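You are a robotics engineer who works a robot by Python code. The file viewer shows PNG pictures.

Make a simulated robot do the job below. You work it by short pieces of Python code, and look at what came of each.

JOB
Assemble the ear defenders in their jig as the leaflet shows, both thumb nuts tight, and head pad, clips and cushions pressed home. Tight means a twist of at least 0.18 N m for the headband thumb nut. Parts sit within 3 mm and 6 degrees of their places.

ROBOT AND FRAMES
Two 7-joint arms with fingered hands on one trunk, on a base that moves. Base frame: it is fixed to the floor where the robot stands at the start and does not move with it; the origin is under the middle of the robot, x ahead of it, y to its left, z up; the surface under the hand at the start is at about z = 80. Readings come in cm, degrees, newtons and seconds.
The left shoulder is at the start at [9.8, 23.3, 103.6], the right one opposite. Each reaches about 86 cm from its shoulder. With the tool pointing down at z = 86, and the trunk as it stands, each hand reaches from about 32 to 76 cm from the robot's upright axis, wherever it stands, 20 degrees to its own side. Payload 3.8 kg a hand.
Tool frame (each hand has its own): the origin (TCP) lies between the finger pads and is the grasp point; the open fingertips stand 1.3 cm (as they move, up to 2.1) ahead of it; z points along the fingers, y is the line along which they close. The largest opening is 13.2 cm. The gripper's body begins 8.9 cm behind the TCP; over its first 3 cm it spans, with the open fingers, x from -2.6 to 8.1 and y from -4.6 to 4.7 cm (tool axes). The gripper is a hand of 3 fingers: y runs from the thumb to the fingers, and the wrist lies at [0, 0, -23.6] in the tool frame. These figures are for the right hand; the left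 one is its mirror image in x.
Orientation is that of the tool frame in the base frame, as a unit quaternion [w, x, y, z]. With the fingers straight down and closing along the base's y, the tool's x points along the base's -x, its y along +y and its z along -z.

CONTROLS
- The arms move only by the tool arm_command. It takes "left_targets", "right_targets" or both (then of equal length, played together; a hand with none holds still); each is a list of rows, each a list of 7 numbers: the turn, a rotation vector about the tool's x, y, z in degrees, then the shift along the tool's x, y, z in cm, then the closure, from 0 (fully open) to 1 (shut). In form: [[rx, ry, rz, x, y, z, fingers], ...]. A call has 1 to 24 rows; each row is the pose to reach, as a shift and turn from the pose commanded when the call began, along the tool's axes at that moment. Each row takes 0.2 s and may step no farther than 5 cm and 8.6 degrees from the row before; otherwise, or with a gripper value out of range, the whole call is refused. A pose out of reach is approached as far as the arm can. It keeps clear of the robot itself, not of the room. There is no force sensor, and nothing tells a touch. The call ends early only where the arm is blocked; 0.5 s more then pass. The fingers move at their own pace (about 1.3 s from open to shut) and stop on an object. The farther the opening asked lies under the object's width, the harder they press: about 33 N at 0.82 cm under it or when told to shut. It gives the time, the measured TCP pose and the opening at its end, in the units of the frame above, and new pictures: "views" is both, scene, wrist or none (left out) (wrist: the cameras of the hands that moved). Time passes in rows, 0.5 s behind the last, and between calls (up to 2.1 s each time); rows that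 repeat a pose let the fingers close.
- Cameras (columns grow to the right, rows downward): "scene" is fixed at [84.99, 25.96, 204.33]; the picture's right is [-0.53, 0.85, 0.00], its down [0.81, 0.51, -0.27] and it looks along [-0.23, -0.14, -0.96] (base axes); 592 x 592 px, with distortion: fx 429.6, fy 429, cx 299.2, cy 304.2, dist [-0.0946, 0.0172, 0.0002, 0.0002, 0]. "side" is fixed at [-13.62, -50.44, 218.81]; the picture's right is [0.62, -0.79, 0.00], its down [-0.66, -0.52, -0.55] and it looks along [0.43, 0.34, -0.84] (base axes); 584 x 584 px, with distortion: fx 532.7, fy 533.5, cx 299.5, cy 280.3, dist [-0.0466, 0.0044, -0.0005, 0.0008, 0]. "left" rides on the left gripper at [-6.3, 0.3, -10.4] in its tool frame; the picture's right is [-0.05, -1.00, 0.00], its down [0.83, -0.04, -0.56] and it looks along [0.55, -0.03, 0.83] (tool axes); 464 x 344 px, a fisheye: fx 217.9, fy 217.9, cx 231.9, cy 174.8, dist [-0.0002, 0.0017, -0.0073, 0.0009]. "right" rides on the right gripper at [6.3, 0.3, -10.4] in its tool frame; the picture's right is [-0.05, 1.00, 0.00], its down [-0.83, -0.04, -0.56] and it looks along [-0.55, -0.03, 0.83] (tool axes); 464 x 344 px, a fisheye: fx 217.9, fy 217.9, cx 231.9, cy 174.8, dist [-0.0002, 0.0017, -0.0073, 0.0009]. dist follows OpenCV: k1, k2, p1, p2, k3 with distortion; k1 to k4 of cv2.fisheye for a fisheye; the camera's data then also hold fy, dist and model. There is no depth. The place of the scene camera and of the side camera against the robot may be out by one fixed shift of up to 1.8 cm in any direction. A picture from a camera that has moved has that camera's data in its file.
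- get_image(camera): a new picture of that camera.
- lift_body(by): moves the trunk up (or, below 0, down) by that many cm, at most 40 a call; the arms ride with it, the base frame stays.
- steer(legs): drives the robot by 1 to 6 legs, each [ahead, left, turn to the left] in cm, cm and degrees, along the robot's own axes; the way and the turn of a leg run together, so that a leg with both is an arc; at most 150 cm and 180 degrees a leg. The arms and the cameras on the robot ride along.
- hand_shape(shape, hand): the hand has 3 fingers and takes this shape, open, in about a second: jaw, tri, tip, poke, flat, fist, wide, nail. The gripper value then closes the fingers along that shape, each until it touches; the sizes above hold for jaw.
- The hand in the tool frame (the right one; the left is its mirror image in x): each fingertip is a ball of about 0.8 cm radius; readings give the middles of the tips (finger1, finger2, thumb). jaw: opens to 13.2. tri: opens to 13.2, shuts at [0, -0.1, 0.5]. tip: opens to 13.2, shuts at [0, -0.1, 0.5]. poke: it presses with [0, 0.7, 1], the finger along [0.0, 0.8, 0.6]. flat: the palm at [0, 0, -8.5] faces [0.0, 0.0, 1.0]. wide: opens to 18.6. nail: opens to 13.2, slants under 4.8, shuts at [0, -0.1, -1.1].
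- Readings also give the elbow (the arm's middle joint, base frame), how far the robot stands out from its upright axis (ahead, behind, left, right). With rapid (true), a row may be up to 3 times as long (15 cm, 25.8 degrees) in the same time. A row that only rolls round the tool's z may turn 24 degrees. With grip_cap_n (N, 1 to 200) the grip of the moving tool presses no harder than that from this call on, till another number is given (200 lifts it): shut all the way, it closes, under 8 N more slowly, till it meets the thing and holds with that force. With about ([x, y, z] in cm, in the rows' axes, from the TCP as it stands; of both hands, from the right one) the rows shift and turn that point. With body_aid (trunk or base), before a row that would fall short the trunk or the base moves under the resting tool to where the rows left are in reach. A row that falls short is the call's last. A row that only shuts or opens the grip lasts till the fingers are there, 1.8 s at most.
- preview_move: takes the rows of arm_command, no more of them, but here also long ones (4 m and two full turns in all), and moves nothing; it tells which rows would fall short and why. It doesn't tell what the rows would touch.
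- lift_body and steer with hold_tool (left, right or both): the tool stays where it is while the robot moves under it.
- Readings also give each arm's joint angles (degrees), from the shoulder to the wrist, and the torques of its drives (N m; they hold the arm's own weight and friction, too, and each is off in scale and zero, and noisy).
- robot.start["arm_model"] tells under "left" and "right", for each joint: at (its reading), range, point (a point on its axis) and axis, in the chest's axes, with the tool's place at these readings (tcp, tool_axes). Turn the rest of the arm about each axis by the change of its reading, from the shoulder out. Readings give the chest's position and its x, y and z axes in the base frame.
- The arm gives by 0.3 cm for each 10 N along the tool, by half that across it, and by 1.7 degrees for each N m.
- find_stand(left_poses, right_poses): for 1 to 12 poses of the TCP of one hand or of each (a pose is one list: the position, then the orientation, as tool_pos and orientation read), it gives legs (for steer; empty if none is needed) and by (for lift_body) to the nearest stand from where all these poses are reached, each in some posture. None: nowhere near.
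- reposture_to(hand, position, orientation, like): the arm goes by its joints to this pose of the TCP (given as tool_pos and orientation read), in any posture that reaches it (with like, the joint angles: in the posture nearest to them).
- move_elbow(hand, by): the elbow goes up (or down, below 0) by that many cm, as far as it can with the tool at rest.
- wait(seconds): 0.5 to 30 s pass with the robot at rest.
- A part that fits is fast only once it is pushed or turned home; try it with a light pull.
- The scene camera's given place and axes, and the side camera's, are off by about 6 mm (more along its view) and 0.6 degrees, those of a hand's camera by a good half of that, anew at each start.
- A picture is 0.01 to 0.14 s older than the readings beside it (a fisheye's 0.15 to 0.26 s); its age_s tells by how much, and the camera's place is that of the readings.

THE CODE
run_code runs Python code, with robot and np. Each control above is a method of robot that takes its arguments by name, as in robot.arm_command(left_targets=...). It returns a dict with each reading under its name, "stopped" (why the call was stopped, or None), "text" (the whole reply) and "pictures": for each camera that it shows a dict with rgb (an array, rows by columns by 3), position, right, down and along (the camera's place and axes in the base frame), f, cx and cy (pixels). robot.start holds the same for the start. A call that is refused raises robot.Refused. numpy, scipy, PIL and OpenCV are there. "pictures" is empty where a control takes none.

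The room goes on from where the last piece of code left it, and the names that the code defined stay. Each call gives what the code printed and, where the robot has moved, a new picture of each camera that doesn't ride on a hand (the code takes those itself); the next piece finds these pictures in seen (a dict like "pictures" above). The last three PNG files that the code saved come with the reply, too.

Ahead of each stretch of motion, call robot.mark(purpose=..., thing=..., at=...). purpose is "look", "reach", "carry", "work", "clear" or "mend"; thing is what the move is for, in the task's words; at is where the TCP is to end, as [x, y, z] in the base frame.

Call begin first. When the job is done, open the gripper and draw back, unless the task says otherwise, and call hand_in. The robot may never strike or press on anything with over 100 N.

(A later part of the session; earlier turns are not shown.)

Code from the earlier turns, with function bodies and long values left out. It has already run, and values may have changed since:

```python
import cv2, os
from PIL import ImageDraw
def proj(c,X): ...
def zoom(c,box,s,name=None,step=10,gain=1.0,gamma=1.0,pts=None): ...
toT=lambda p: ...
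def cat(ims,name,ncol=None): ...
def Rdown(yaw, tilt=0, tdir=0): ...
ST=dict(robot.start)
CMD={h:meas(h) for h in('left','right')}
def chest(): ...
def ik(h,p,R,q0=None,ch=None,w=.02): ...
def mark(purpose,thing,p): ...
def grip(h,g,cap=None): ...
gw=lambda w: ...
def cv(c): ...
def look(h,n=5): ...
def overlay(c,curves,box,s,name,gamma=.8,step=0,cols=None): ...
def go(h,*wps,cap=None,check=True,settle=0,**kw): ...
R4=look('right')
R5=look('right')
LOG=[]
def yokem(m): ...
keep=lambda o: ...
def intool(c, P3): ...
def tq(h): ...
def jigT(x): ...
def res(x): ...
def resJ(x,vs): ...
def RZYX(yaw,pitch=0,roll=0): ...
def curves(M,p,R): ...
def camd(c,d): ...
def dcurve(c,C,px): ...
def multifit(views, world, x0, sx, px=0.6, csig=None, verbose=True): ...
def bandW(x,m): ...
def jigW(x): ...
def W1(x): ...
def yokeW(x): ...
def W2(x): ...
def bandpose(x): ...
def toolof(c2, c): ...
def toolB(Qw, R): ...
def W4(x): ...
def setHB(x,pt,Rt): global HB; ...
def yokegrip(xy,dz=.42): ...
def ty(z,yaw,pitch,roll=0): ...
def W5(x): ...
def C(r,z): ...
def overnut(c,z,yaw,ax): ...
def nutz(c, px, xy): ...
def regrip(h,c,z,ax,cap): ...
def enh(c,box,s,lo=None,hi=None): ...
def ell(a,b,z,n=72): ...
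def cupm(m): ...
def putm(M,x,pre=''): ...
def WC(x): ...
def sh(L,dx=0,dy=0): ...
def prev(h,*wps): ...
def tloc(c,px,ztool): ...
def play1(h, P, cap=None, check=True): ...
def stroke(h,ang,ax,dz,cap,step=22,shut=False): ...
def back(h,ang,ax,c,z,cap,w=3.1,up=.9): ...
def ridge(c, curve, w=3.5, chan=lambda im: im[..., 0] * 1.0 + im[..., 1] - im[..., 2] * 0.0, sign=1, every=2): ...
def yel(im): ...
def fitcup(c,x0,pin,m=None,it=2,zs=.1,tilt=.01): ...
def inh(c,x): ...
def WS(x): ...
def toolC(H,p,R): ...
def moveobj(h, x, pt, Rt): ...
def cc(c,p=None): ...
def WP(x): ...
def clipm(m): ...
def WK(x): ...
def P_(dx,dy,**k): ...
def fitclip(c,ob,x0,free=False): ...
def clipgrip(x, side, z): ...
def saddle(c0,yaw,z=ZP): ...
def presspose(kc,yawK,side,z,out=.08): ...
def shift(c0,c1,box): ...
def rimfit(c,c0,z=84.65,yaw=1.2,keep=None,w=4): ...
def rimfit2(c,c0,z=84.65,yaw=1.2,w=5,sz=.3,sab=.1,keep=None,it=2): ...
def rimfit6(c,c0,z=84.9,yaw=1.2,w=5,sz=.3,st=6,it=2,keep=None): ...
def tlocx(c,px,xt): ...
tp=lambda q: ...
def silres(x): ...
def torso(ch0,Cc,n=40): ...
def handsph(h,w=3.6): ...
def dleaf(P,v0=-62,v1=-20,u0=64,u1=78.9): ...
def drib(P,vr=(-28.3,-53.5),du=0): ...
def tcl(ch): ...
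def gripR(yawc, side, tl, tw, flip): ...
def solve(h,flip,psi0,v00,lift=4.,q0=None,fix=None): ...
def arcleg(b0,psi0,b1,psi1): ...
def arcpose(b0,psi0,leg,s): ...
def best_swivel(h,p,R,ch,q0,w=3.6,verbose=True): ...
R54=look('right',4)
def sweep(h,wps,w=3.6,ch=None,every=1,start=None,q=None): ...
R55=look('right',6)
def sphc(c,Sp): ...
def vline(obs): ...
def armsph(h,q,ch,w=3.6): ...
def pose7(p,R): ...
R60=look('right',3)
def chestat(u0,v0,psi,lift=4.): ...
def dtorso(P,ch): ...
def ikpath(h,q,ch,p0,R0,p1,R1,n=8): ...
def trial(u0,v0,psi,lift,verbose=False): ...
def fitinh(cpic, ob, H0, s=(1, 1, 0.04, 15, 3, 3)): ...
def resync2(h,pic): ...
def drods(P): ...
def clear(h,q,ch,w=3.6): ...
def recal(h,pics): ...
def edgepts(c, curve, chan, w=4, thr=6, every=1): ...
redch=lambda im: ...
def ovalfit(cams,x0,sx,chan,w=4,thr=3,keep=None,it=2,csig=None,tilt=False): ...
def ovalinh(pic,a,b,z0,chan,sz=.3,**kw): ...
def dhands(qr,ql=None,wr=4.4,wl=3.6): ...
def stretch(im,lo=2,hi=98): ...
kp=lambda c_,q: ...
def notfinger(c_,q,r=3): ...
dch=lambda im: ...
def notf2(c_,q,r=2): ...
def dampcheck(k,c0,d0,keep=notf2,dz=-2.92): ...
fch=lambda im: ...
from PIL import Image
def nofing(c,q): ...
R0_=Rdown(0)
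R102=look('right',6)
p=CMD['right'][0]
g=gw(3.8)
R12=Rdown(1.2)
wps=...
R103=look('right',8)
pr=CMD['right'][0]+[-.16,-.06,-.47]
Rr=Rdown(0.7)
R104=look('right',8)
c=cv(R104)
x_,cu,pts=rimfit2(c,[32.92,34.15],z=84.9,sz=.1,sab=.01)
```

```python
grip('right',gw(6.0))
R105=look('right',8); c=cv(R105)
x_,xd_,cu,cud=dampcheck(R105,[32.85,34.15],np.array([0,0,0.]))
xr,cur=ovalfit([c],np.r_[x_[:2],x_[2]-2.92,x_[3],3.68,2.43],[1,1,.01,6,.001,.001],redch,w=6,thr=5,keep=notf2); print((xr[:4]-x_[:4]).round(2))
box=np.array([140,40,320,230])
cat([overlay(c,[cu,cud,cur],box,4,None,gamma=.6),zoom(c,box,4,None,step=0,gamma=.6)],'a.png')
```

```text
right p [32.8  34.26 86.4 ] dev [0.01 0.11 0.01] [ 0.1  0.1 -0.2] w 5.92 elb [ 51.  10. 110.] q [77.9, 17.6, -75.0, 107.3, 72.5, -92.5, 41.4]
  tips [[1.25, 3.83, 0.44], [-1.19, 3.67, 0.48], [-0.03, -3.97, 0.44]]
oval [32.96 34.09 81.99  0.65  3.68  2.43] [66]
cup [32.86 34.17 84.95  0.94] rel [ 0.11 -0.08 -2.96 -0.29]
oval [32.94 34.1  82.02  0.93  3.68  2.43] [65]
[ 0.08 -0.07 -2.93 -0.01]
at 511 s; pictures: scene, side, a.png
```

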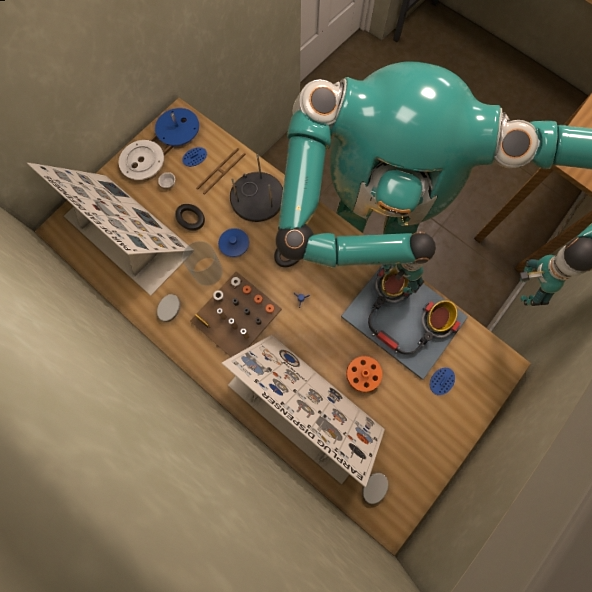

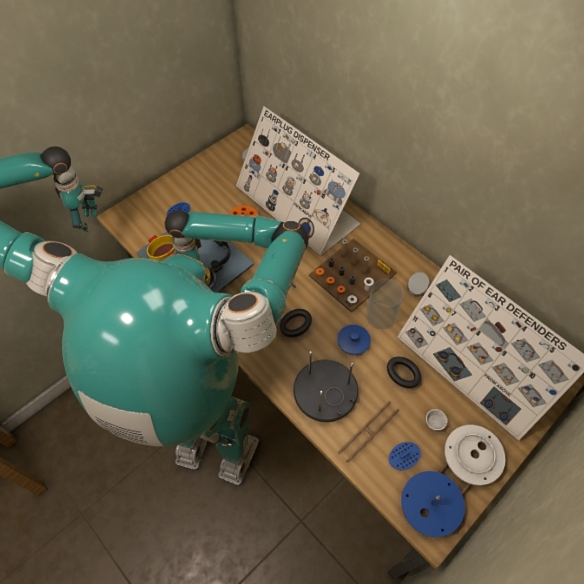

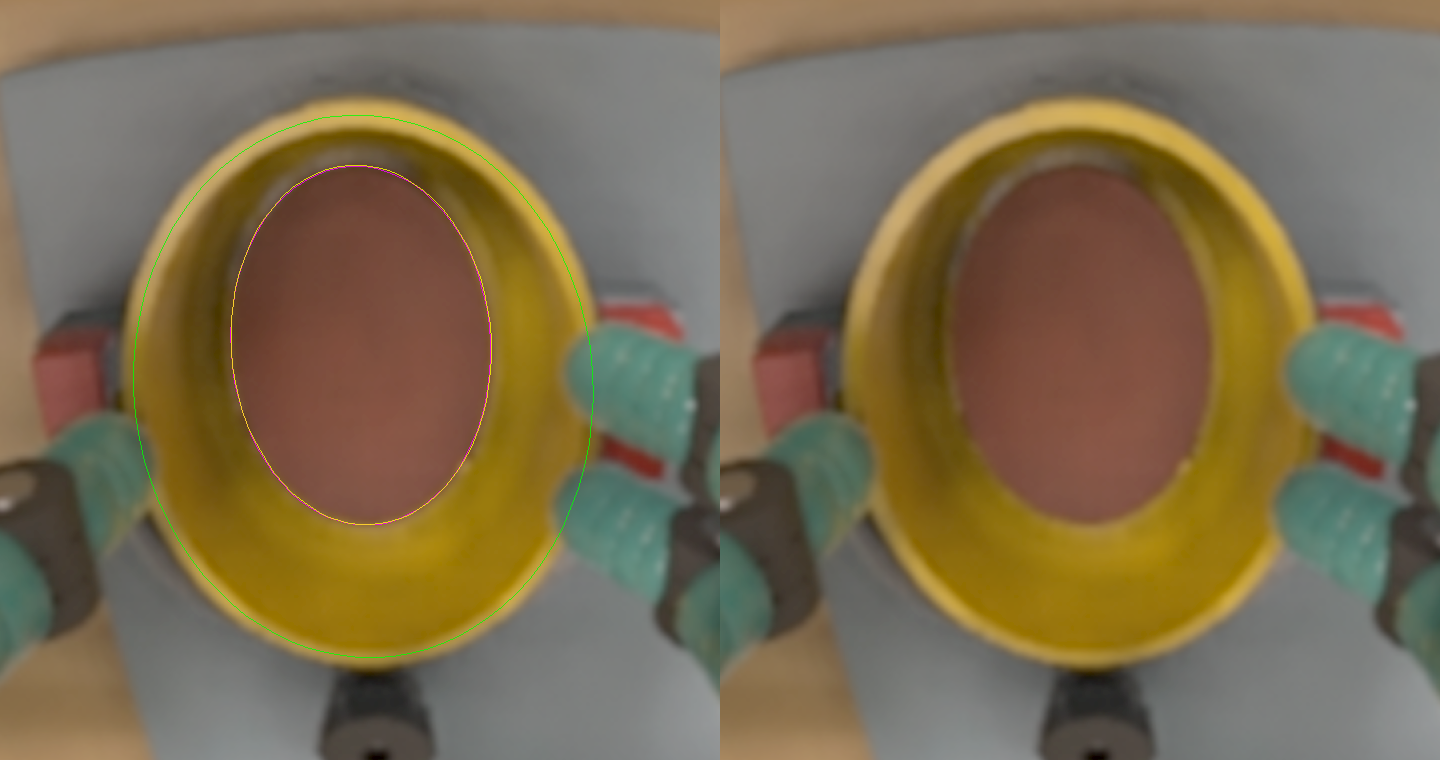

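```python
out=[]
for n in list(globals()):
    k=globals()[n]
    if isinstance(k,dict) and 'rgb' in k and 'position' in k and k.get('name') in('left','right'):
        c=cv(k); d=np.array([71,-41,93])-c['position']; ang=np.degrees(np.arccos(d@c['along']/np.linalg.norm(d)))
        if np.linalg.norm(d)<45 and ang<50: out.append((n,np.linalg.norm(d).round(0),ang.round(0)))
print(out)
Image.fromarray(R55['rgb'].astype(np.uint8)).resize((928,688),Image.LANCZOS).save('a.png'); print(R55['tool'])
```

```text
[('R53', np.float64(37.0), np.float64(41.0)), ('RR', np.float64(36.0), np.float64(42.0)), ('R54', np.float64(39.0), np.float64(32.0)), ('R60', np.float64(44.0), np.float64(39.0))]
(array([ 84.70298674, -16.0763522 ,  91.98647401]), array([[-0.8191455 ,  0.5735675 ,  0.00457994],
       [ 0.57358293,  0.81909014,  0.0096937 ],
       [ 0.00180861,  0.01056753, -0.99994253]]))
at 511 s; pictures: a.png
```

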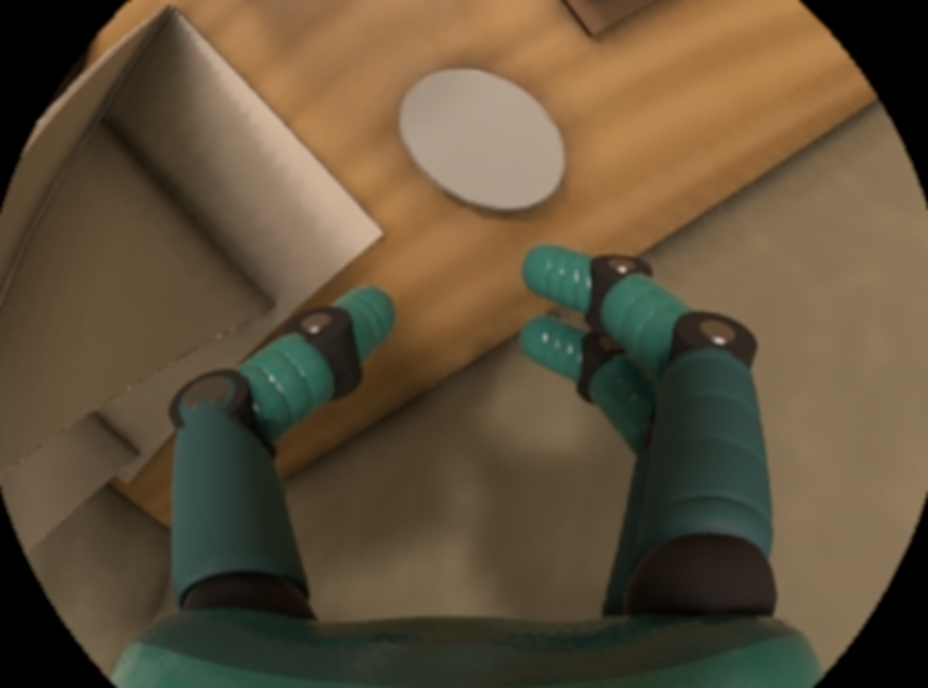

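```python
def leafview(c,ppc=28):
    vs=-20-(np.arange(int(42*ppc))+.5)/ppc; Lh=np.hypot(14.9,26.3); ts=1-(np.arange(int(Lh*ppc))+.5)/ppc/Lh
    Tt,V=np.meshgrid(ts,vs,indexing='ij'); P=np.stack([64+14.9*Tt,V,80.1+26.3*Tt],-1)
    uv=proj(c,P).astype(np.float32); return Image.fromarray(cv2.remap(c['rgb'],uv[...,0],uv[...,1],cv2.INTER_CUBIC).astype(np.uint8))
Dn=look('side',12)
leafview(cv(Dn)).save('a.png')
leafview(cv(R54)).save('b.png')
```

```text
at 511 s; pictures: a.png, b.png
```

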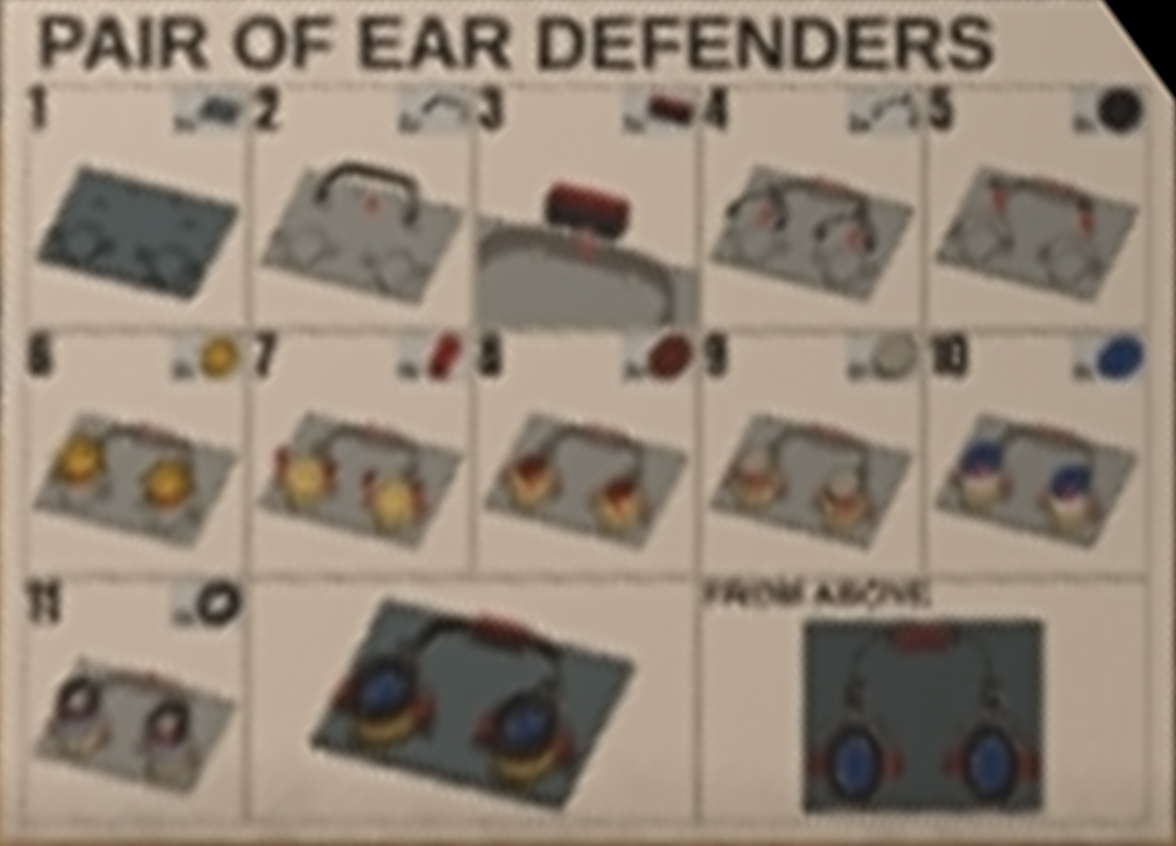

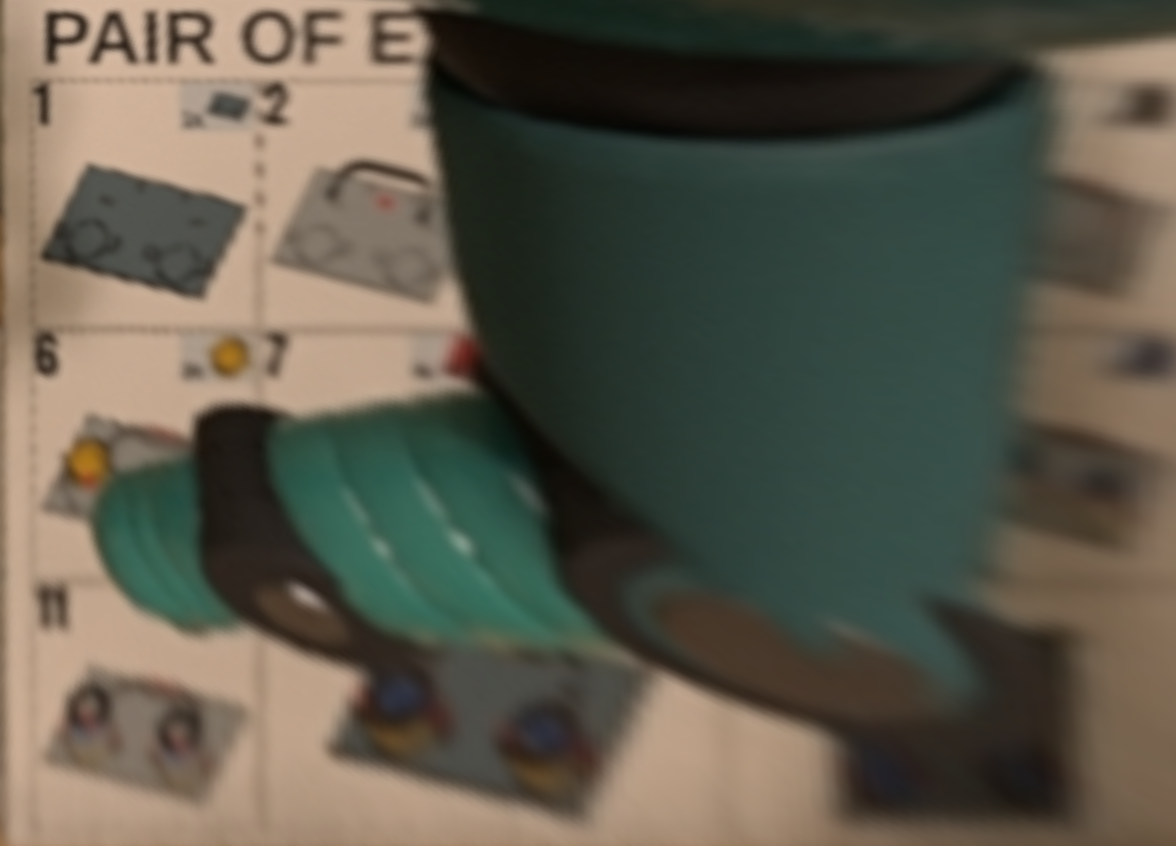

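```python
def seeing(P,maxd=45,maxang=55):
    out=[]
    for n in list(globals()):
        k=globals()[n]
        if isinstance(k,dict) and 'rgb' in k and 'position' in k and k.get('name') in('left','right') and n[0] in 'LR':
            c=cv(k); d=np.array(P)-c['position']; ang=np.degrees(np.arccos(d@c['along']/np.linalg.norm(d)))
            if np.linalg.norm(d)<maxd and ang<maxang: out.append((n,float(np.linalg.norm(d).round(0)),float(ang.round(0)),float(np.degrees(np.arcsin(-d[2]/np.linalg.norm(d))).round(0))))
    return out
def crops(P,names,rad=7,size=380):
    ims=[]
    for n in names:
        c=cv(globals()[n]); cen=proj(c,np.array(P,float)); f=c['f'] if 'f' in c else c['fx']
        r=f*rad/np.linalg.norm(np.array(P)-c['position']); im=zoom(c,np.r_[cen-r,cen+r],size/(2*r),None,step=0,gamma=.8); ImageDraw.Draw(im).text((4,4),n,fill=(255,255,0)); ims.append(im)
    return ims
l=seeing([82.5,-12.8,81]); print(l); l2=seeing([82.5,66,81]); print(l2)
cat(crops([82.5,-12.8,81],[x[0] for x in l][:8])+crops([82.5,66,81],[x[0] for x in l2][:4]),'a.png',4)
```

```text
[('R3', 27.0, 32.0, 36.0), ('R4', 24.0, 40.0, 25.0), ('R5', 24.0, 40.0, 25.0), ('R54', 41.0, 16.0, 58.0), ('R55', 22.0, 28.0, 83.0), ('R60', 42.0, 14.0, 47.0), ('R61', 41.0, 17.0, 48.0)]
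[]
at 511 s; pictures: a.png
```

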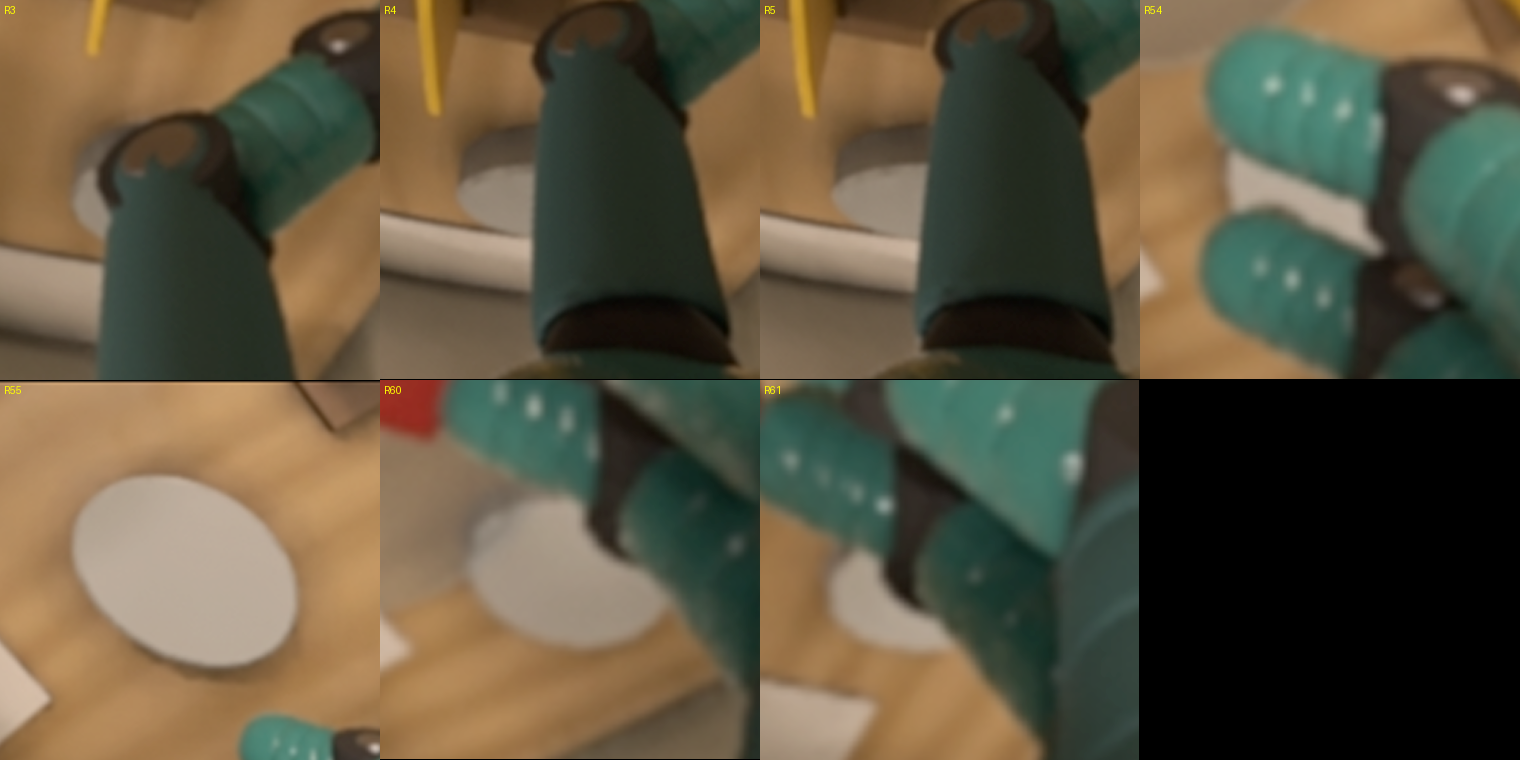

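```python
Sn=look('scene',12)
xf,cuf=ovalfit([cv(R55)],np.r_[82.5,-12.8,81.7,13,4.3,3.2],[1,1,.01,15,1,1],fch,w=7,thr=5,keep=nofing,it=3)
ims=[]
for k in (R55,R4,R5,R60,Sn,Dn):
    c=cv(k); cen=proj(c,xf[:3]); f=c['f']; r=f*6/np.linalg.norm(xf[:3]-c['position'])
    ims.append(overlay(c,[cuf,cuf-[0,0,xf[2]-80.07]],np.r_[cen-r,cen+r],450/(2*r),None))
cat(ims,'a.png',3)
```

```text
oval [ 82.46 -12.91  81.7   19.17   4.27   3.11] [73]
at 511 s; pictures: a.png
```

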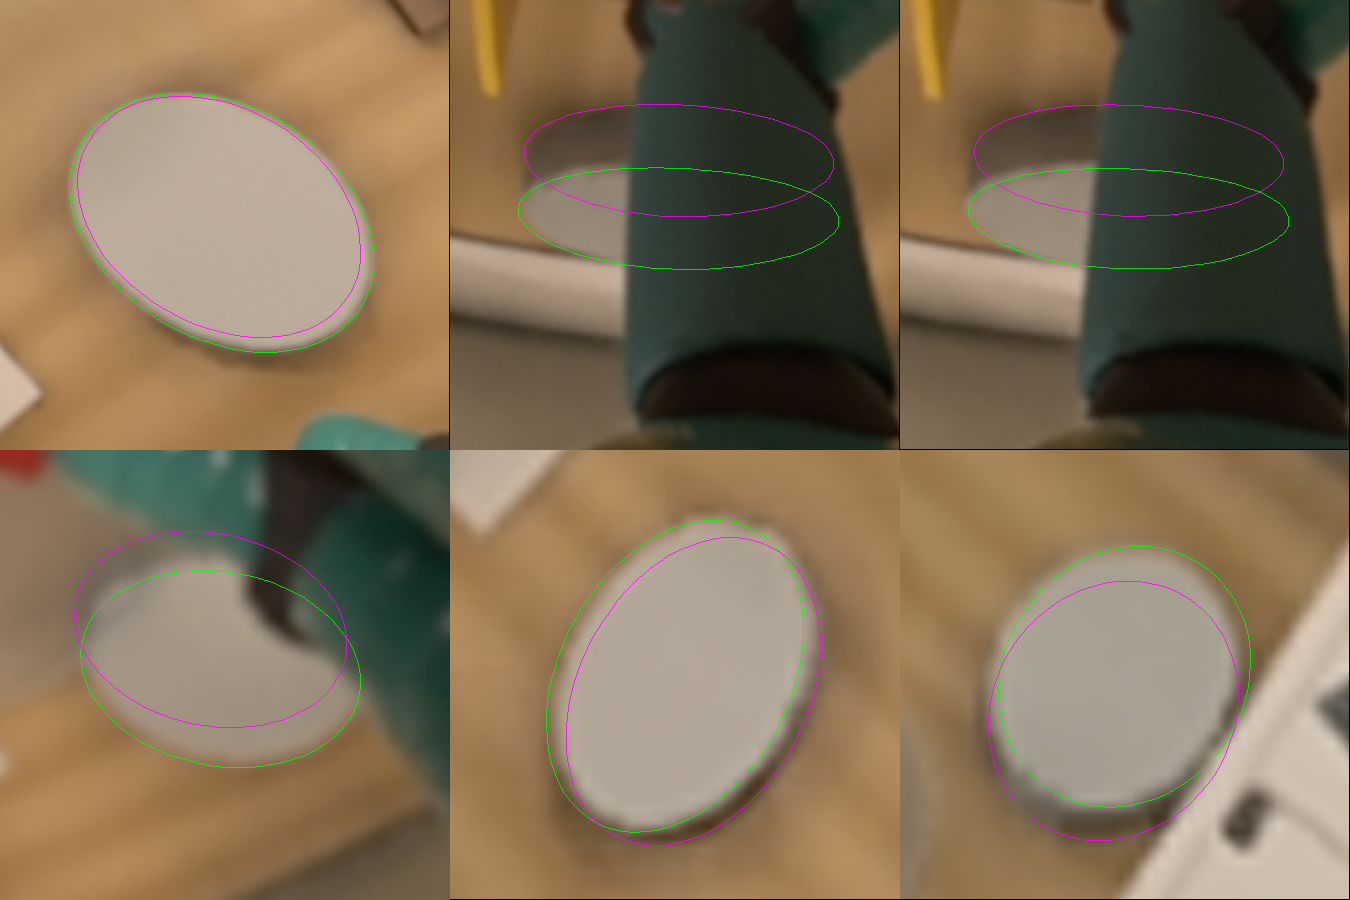

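```python
for r in LOG:
    p=toT(r['right_tool_pos'])
    if p[0]>70 and r['t']>250: print(r['t'],p.round(1),r['right_joint angles'],toT(r['chest position']).round(1),toT(r['right_elbow']).round(0))
Rf=Rdown(19); gf=gw(8.0)
wps=[([35,32,90],Rr,gw(6.5),2.5),([52,18,96],Rdown(8),gf),([72,-2,99],Rf,gf),([81,-11,93],Rf,gf),([82.4,-12.8,86],Rf,gf,2.5)]
sweep('right',wps+[([82.4,-12.8,81.9],Rf,gf,2.5)],w=8,every=2)
print(prev('right',*wps,([82.4,-12.8,81.9],Rf,gf,2.5)))
```

```text
386.1 [ 84.6 -16.   92.1] [50.7, 79.2, -41.2, 54.4, 87.1, -87.8, -2.3] [  8.3 -34.1 118.5] [ 64. -38. 117.]
389.5 [ 86.4 -39.3  86.4] [7.2, 100.5, -38.7, 60.8, 122.5, -65.7, -28.5] [  8.4 -33.9 118.4] [ 62. -50. 122.]
392.2 [ 86.4 -39.3  86.5] [80.4, 100.9, -131.4, 60.3, 144.0, -56.7, -38.9] [  8.4 -34.2 118.5] [ 63. -46. 126.]
393.6 [ 86.6 -39.4  82.9] [68.1, 96.2, -124.9, 55.9, 151.3, -54.3, -40.0] [  8.4 -34.2 118.5] [ 64. -44. 123.]
394.6 [ 86.5 -39.3  81.6] [62.8, 95.4, -119.6, 55.5, 151.0, -53.1, -39.9] [  8.4 -34.1 118.5] [ 64. -45. 122.]
395.6 [ 86.6 -39.3  81.6] [62.8, 95.5, -119.6, 55.6, 150.9, -53.0, -39.9] [  8.4 -34.1 118.5] [ 64. -45. 122.]
397.1 [ 86.3 -39.5  86.3] [65.9, 102.5, -112.8, 60.8, 139.9, -58.3, -33.8] [  8.4 -34.1 118.5] [ 63. -47. 125.]
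[33.3 33.7 87.5] [ 78.  19. -74. 109.  74. -93.  42.] 0.0 el [ 51.  10. 110.] {'leaf1': 34.5, 'leaf2': 24.1, 'rods': 18.9, 'wall': 36.1, 'side': 40.7, 'torso': 7.3}
[36.2 31.  90.9] [ 80.  27. -70. 115.  78. -95.  39.] 0.0 el [ 53.   7. 112.] {'leaf1': 31.6, 'leaf2': 23.9, 'rods': 19.0, 'wall': 33.9, 'side': 43.4, 'torso': 7.5}
[41.8 26.5 93.3] [ 78.  39. -66. 120.  82. -96.  29.] 0.0 el [ 56.   0. 114.] {'leaf1': 26.4, 'leaf2': 25.2, 'rods': 18.6, 'wall': 31.3, 'side': 47.8, 'torso': 9.7}
[48.5 21.  95.2] [ 76.  53. -61. 121.  86. -95.  14.] 0.0 el [ 56.  -8. 116.] {'leaf1': 22.1, 'leaf2': 22.8, 'rods': 18.5, 'wall': 30.2, 'side': 53.2, 'torso': 14.3}
[54.5 15.7 96.5] [ 73.  65. -58. 118.  89. -94.  -2.] 0.0 el [ 55. -14. 118.] {'leaf1': 20.7, 'leaf2': 18.5, 'rods': 18.9, 'wall': 30.9, 'side': 48.0, 'torso': 19.6}
[60.2 10.1 97.7] [ 70.  75. -56. 113.  92. -92. -20.] 0.0 el [ 53. -19. 120.] {'leaf1': 22.0, 'leaf2': 14.4, 'rods': 13.5, 'wall': 29.1, 'side': 43.2, 'torso': 25.4}
[65.8  4.3 98.6] [ 67.  81. -54. 104.  94. -92. -38.] 0.0 el [ 52. -22. 121.] {'leaf1': 18.5, 'leaf2': 12.1, 'rods': 8.2, 'wall': 23.5, 'side': 40.2, 'torso': 31.8}
[71.2 -1.2 99. ] [ 66.  84. -54.  92.  94. -91. -56.] 0.0 el [ 51. -23. 122.] {'leaf1': 11.7, 'leaf2': 12.7, 'rods': 6.4, 'wall': 17.9, 'side': 38.5, 'torso': 38.3}
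[77.2 -7.1 97. ] [ 65.  81. -56.  74.  93. -90. -72.] 0.0 el [ 52. -22. 121.] {'leaf1': 5.9, 'leaf2': 15.3, 'rods': 7.8, 'wall': 12.0, 'side': 38.5, 'torso': 38.0}
[ 81.1 -11.2  92.7] [ 64.  75. -57.  56.  91. -86. -85.] 0.0 el [ 53. -20. 118.] {'leaf1': 4.0, 'leaf2': 19.1, 'rods': 7.7, 'wall': 8.0, 'side': 40.1, 'torso': 37.0}
[ 82.3 -12.6  88. ] [ 61.  71. -58.  47.  90. -82. -91.] 0.0 el [ 53. -19. 116.] {'leaf1': 3.6, 'leaf2': 21.0, 'rods': 6.2, 'wall': 6.9, 'side': 41.5, 'torso': 35.8}
[ 82.4 -12.8  83. ] [ 59.  66. -59.  41.  90. -77. -94.] 0.0 el [ 54. -17. 113.] {'leaf1': 2.6, 'leaf2': 21.9, 'rods': 4.1, 'wall': 6.8, 'side': 43.0, 'torso': 34.6}
every row is in reach
at 511 s; pictures: scene, side
```

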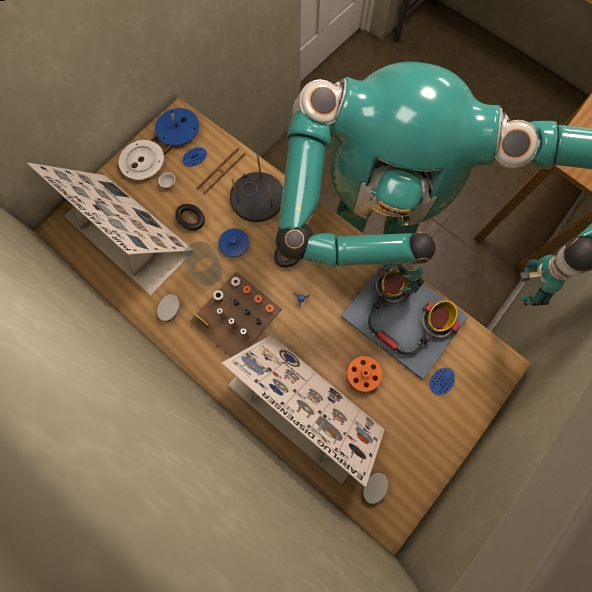

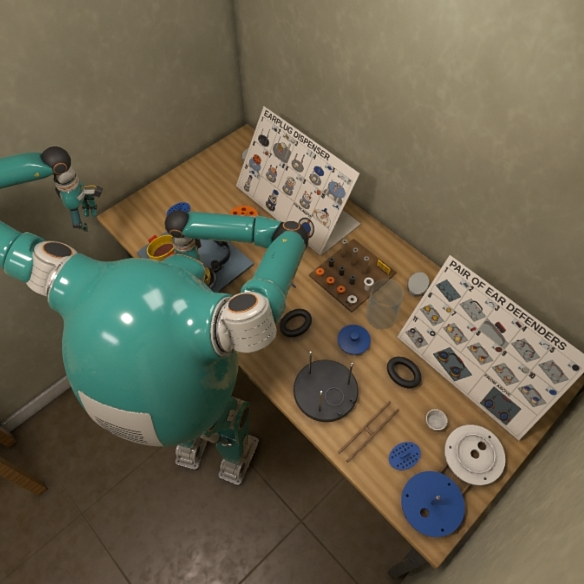

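```python
for q0 in ([59,66,-59,41,90,-77,-94],[70,70,-85,41,110,-77,-94],[45,60,-30,41,70,-77,-94]):
    q,e,pts=ik('right',np.array([82.4,-12.8,81.9]),Rf,np.array(q0,float),chest())
    A_,F_,U_,p,R=armsph('right',q,chest(),8)
    print(q.round(0),e,pts[3].round(0),'hand',dleaf(A_).min().round(1),A_[dleaf(A_).argmin()].round(1),'rib',drib(A_).min().round(1),'fore',dleaf(F_).min().round(1),F_[dleaf(F_).argmin()].round(1))
```

```text
[ 59.  64. -59.  39.  90. -76. -95.] 0.00012005198131301123 [ 54. -17. 113.] hand 4.3 [ 82.4 -12.8 105.5   3.6] rib 8.8 fore 2.5 [ 77.2 -14.1 106.9   3.5]
[ 67.  67. -84.  39. 109. -69. -96.] 0.00010844492163937195 [ 54. -16. 115.] hand 4.3 [ 82.4 -12.8 105.5   3.6] rib 8.8 fore 2.7 [ 77.8 -13.8 107.3   3.5]
[ 52.  59. -32.  39.  69. -84. -97.] 0.0003103651731867761 [ 53. -16. 110.] hand 4.3 [ 82.4 -12.8 105.5   3.6] rib 8.8 fore 2.6 [ 77.  -14.  106.1   3.5]
at 511 s; pictures: none, as the robot has not moved
```

```python
mark('reach','foam',[82.4,-12.8,81.9])
wps=[([34.5,32.5,90],Rr,gw(6.5),2.5),([52,18,96],Rdown(8),gf),([72,-1,99],Rf,gf),([81,-10.2,93],Rf,gf),([82.4,-12.4,86],Rf,gf,2.5)]
go('right',*wps,settle=1)
R106=look('right',8); c=cv(R106)
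print(clear('right',np.array(ST['right_joint angles']),chest(),8))
xf,cuf=ovalfit([c],np.r_[82.46,-12.9,81.65,19,4.25,3.1],[1,1,.01,15,1,1],fch,w=7,thr=5,keep=nofing,it=3)
print(R106['tool'][0],R106['cmd'][0],R106['read'][0])
overlay(c,[cuf],np.array([0,0,464,344]),2.6,'a.png',gamma=.8)
```

```text
right p [ 82.44 -12.39  86.09] dev [0.04 0.01 0.09] [ 0.2  0.1 -0. ] w 7.89 elb [ 54. -18. 114.] q [59.8, 68.4, -56.0, 45.5, 88.3, -80.9, -91.5]
{'leaf1': np.float64(3.827293252957037), 'leaf2': np.float64(21.077292352882118), 'rods': np.float64(4.9852354492382585), 'wall': np.float64(6.775948712346093), 'side': np.float64(42.07588072228732), 'torso': np.float64(35.316445267669046)}
oval [ 82.48 -12.96  81.65  19.11   4.34   3.15] [73]
[ 82.46547971 -12.5158303   86.0365372 ] [ 82.4 -12.4  86. ] [ 82.43523636 -12.39265537  86.09      ]
at 516 s; pictures: scene, side, a.png
```

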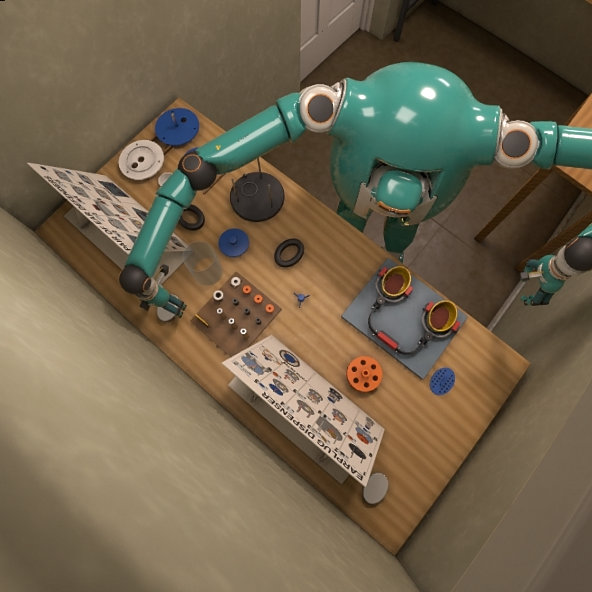

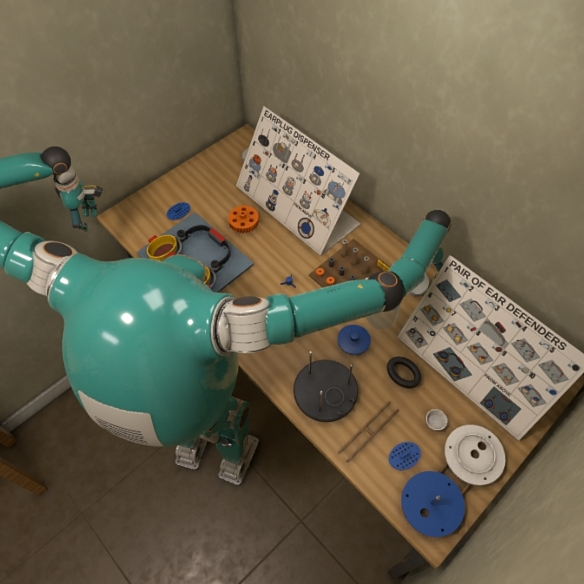

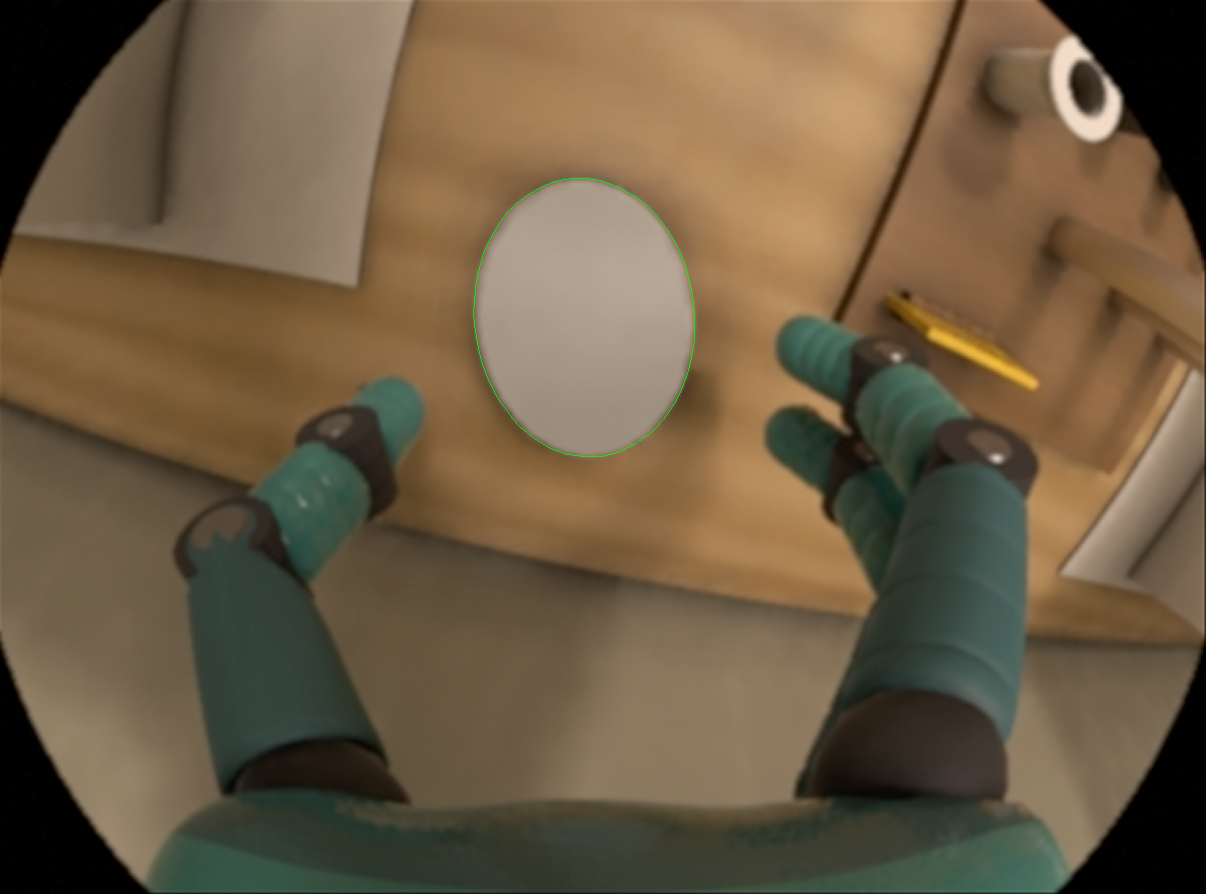

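```python
bch=lambda im:im[...,2]
xf,cuf=ovalfit([cv(R106),cv(R55),cv(R4)],np.r_[82.46,-12.9,81.65,19,4.25,3.1],[1,1,1,15,1,1],bch,w=5,thr=8,keep=nofing,it=3)
xf1,_=ovalfit([cv(R106)],xf,[1,1,.001,15,1,1],bch,w=5,thr=8,keep=nofing,it=2)
ims=[]
for k in (R106,R55,R4):
    c=cv(k); cen=proj(c,xf[:3]); f=c['f']; r=f*5.5/np.linalg.norm(xf[:3]-c['position'])
    ims.append(overlay(c,[cuf,cuf-[0,0,xf[2]-80.07]],np.r_[cen-r,cen+r],480/(2*r),None))
cat(ims,'a.png',3)
```

```text
oval [ 82.48 -12.93  81.57  19.42   4.28   3.09] [73, 73, 27]
oval [ 82.5  -12.95  81.57  19.38   4.33   3.11] [73]
at 516 s; pictures: a.png
```

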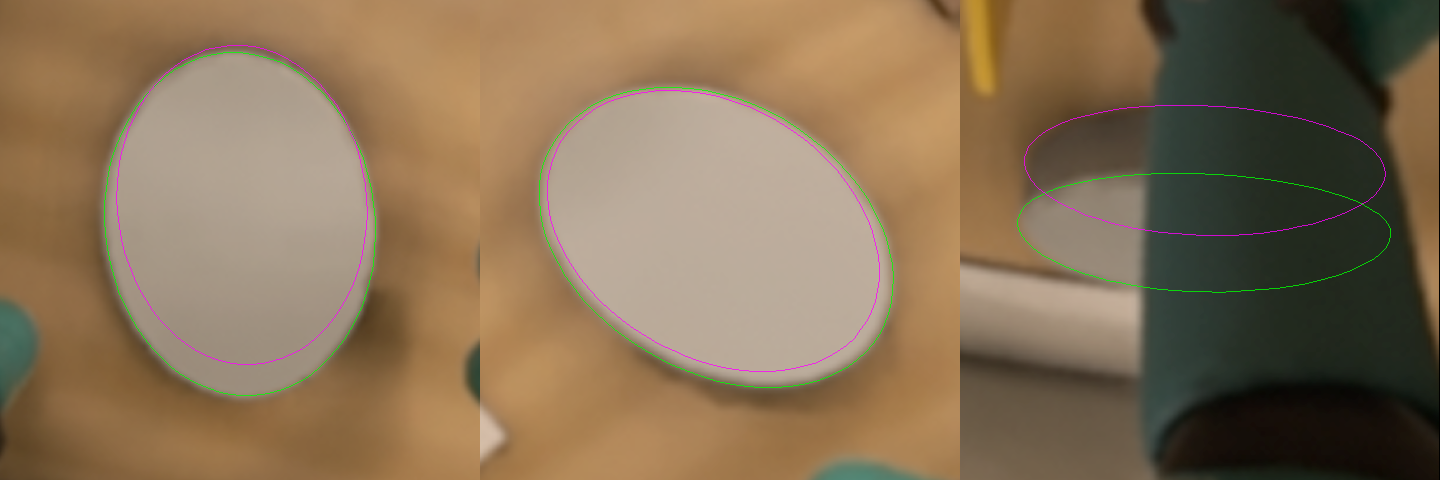

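```python
Rf=Rdown(19.3)
go('right',([82.44,-12.86,83.2],Rf,gf,2),([82.44,-12.86,81.8],Rf,gf,1),settle=1)
R107=look('right',6); H,dy=ovalinh(R107,4.3,3.1,.2,bch,keep=nofing,thr=8); print(clear('right',np.array(ST['right_joint angles']),chest(),8))
print(R107['tool'][0],R107['cmd'][0],R107['read'][0])
zoom(R107,np.array([60,20,404,344]),3,'a.png',step=0,gamma=.8)
```

```text
right p [ 82.31 -12.96  81.88] dev [-0.13 -0.1   0.08] [ 0.1  0.1 -0.1] w 7.89 elb [ 54. -17. 112.] q [58.5, 64.2, -58.9, 38.6, 90.0, -76.4, -95.8]
oval [ 82.4  -12.83  81.71  19.64   4.3    3.1 ] [68]
in hand [-0.06  0.15  0.24] 0.19
{'leaf1': np.float64(2.5049473540559037), 'leaf2': np.float64(22.18114635008551), 'rods': np.float64(4.017639589760137), 'wall': np.float64(6.75552524407496), 'side': np.float64(43.48057654966909), 'torso': np.float64(34.208894131566765)}
[ 82.39742445 -12.99065178  81.94894333] [ 82.44 -12.86  81.8 ] [ 82.31371122 -12.95553337  81.88      ]
at 517 s; pictures: scene, side, a.png
```

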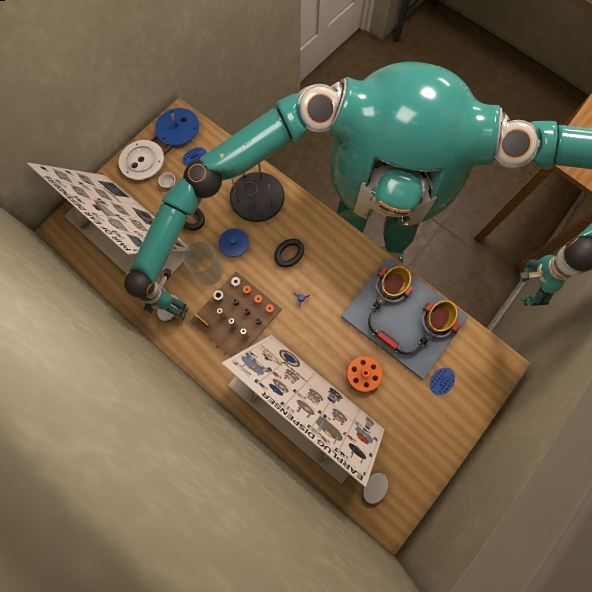

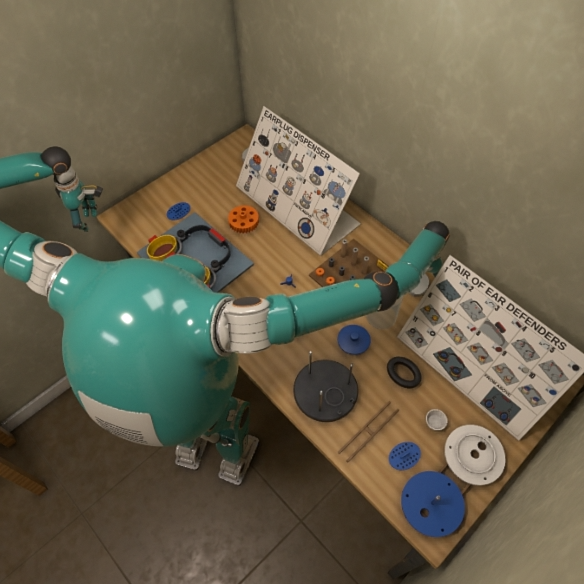

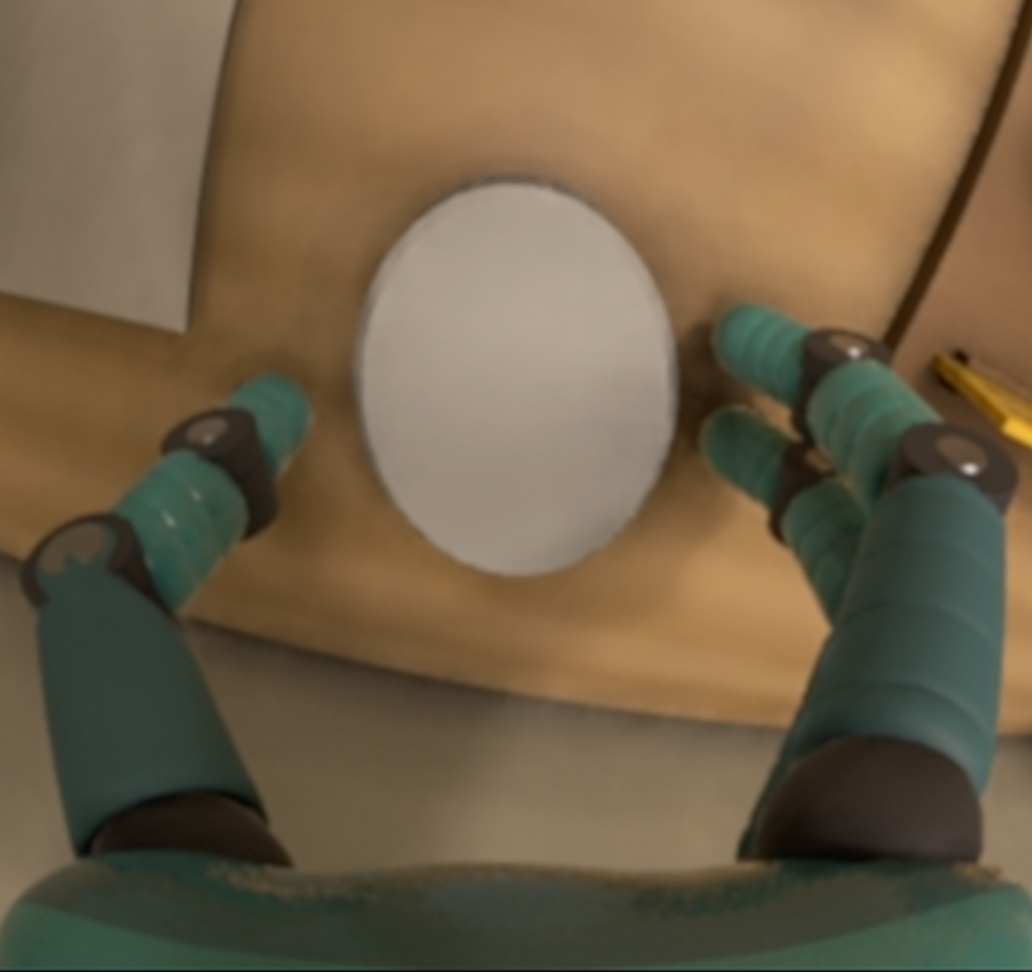

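```python
go('right',([82.44,-12.80,81.58],Rf,gf,1))
gF=gw(5.2)
grip('right',gF,7)
R108=look('right',6); H,dy=ovalinh(R108,4.3,3.1,.1,bch,keep=nofing,thr=8)
zoom(R108,np.array([60,20,404,344]),3,'a.png',step=0,gamma=.8)
p=CMD['right'][0]; Rr=Rdown(1.2)
wps=[(p+[0,0.2,2],Rf,gF,1.2),([81,-10.2,93],Rf,gF,3),([72,-1,99],Rf,gF),([52,18,96],Rdown(8),gF),([36,32,90.5],Rr,gF),([32.85,34.15,88],Rr,gF,2)]
print(prev('right',*wps))
```

```text
right p [ 82.37 -12.94  81.67] dev [-0.07 -0.14  0.09] [ 0.1  0.1 -0.1] w 7.89 elb [ 54. -17. 112.] q [58.5, 63.9, -58.9, 38.3, 89.9, -76.2, -96.0]
right p [ 82.37 -12.95  81.68] dev [-0.07 -0.15  0.1 ] [ 0.1  0.1 -0.1] w 5.68 elb [ 54. -17. 112.] q [58.5, 64.0, -58.9, 38.3, 89.9, -76.2, -95.9]
  tips [[1.16, 3.65, 0.5], [-1.16, 3.61, 0.57], [-0.07, -3.66, 0.34]]
oval [ 82.35 -12.81  81.66  19.5    4.3    3.1 ] [58]
in hand [ 0.04  0.09 -0.04] 0.05
every row is in reach
at 519 s; pictures: scene, side, a.png
```

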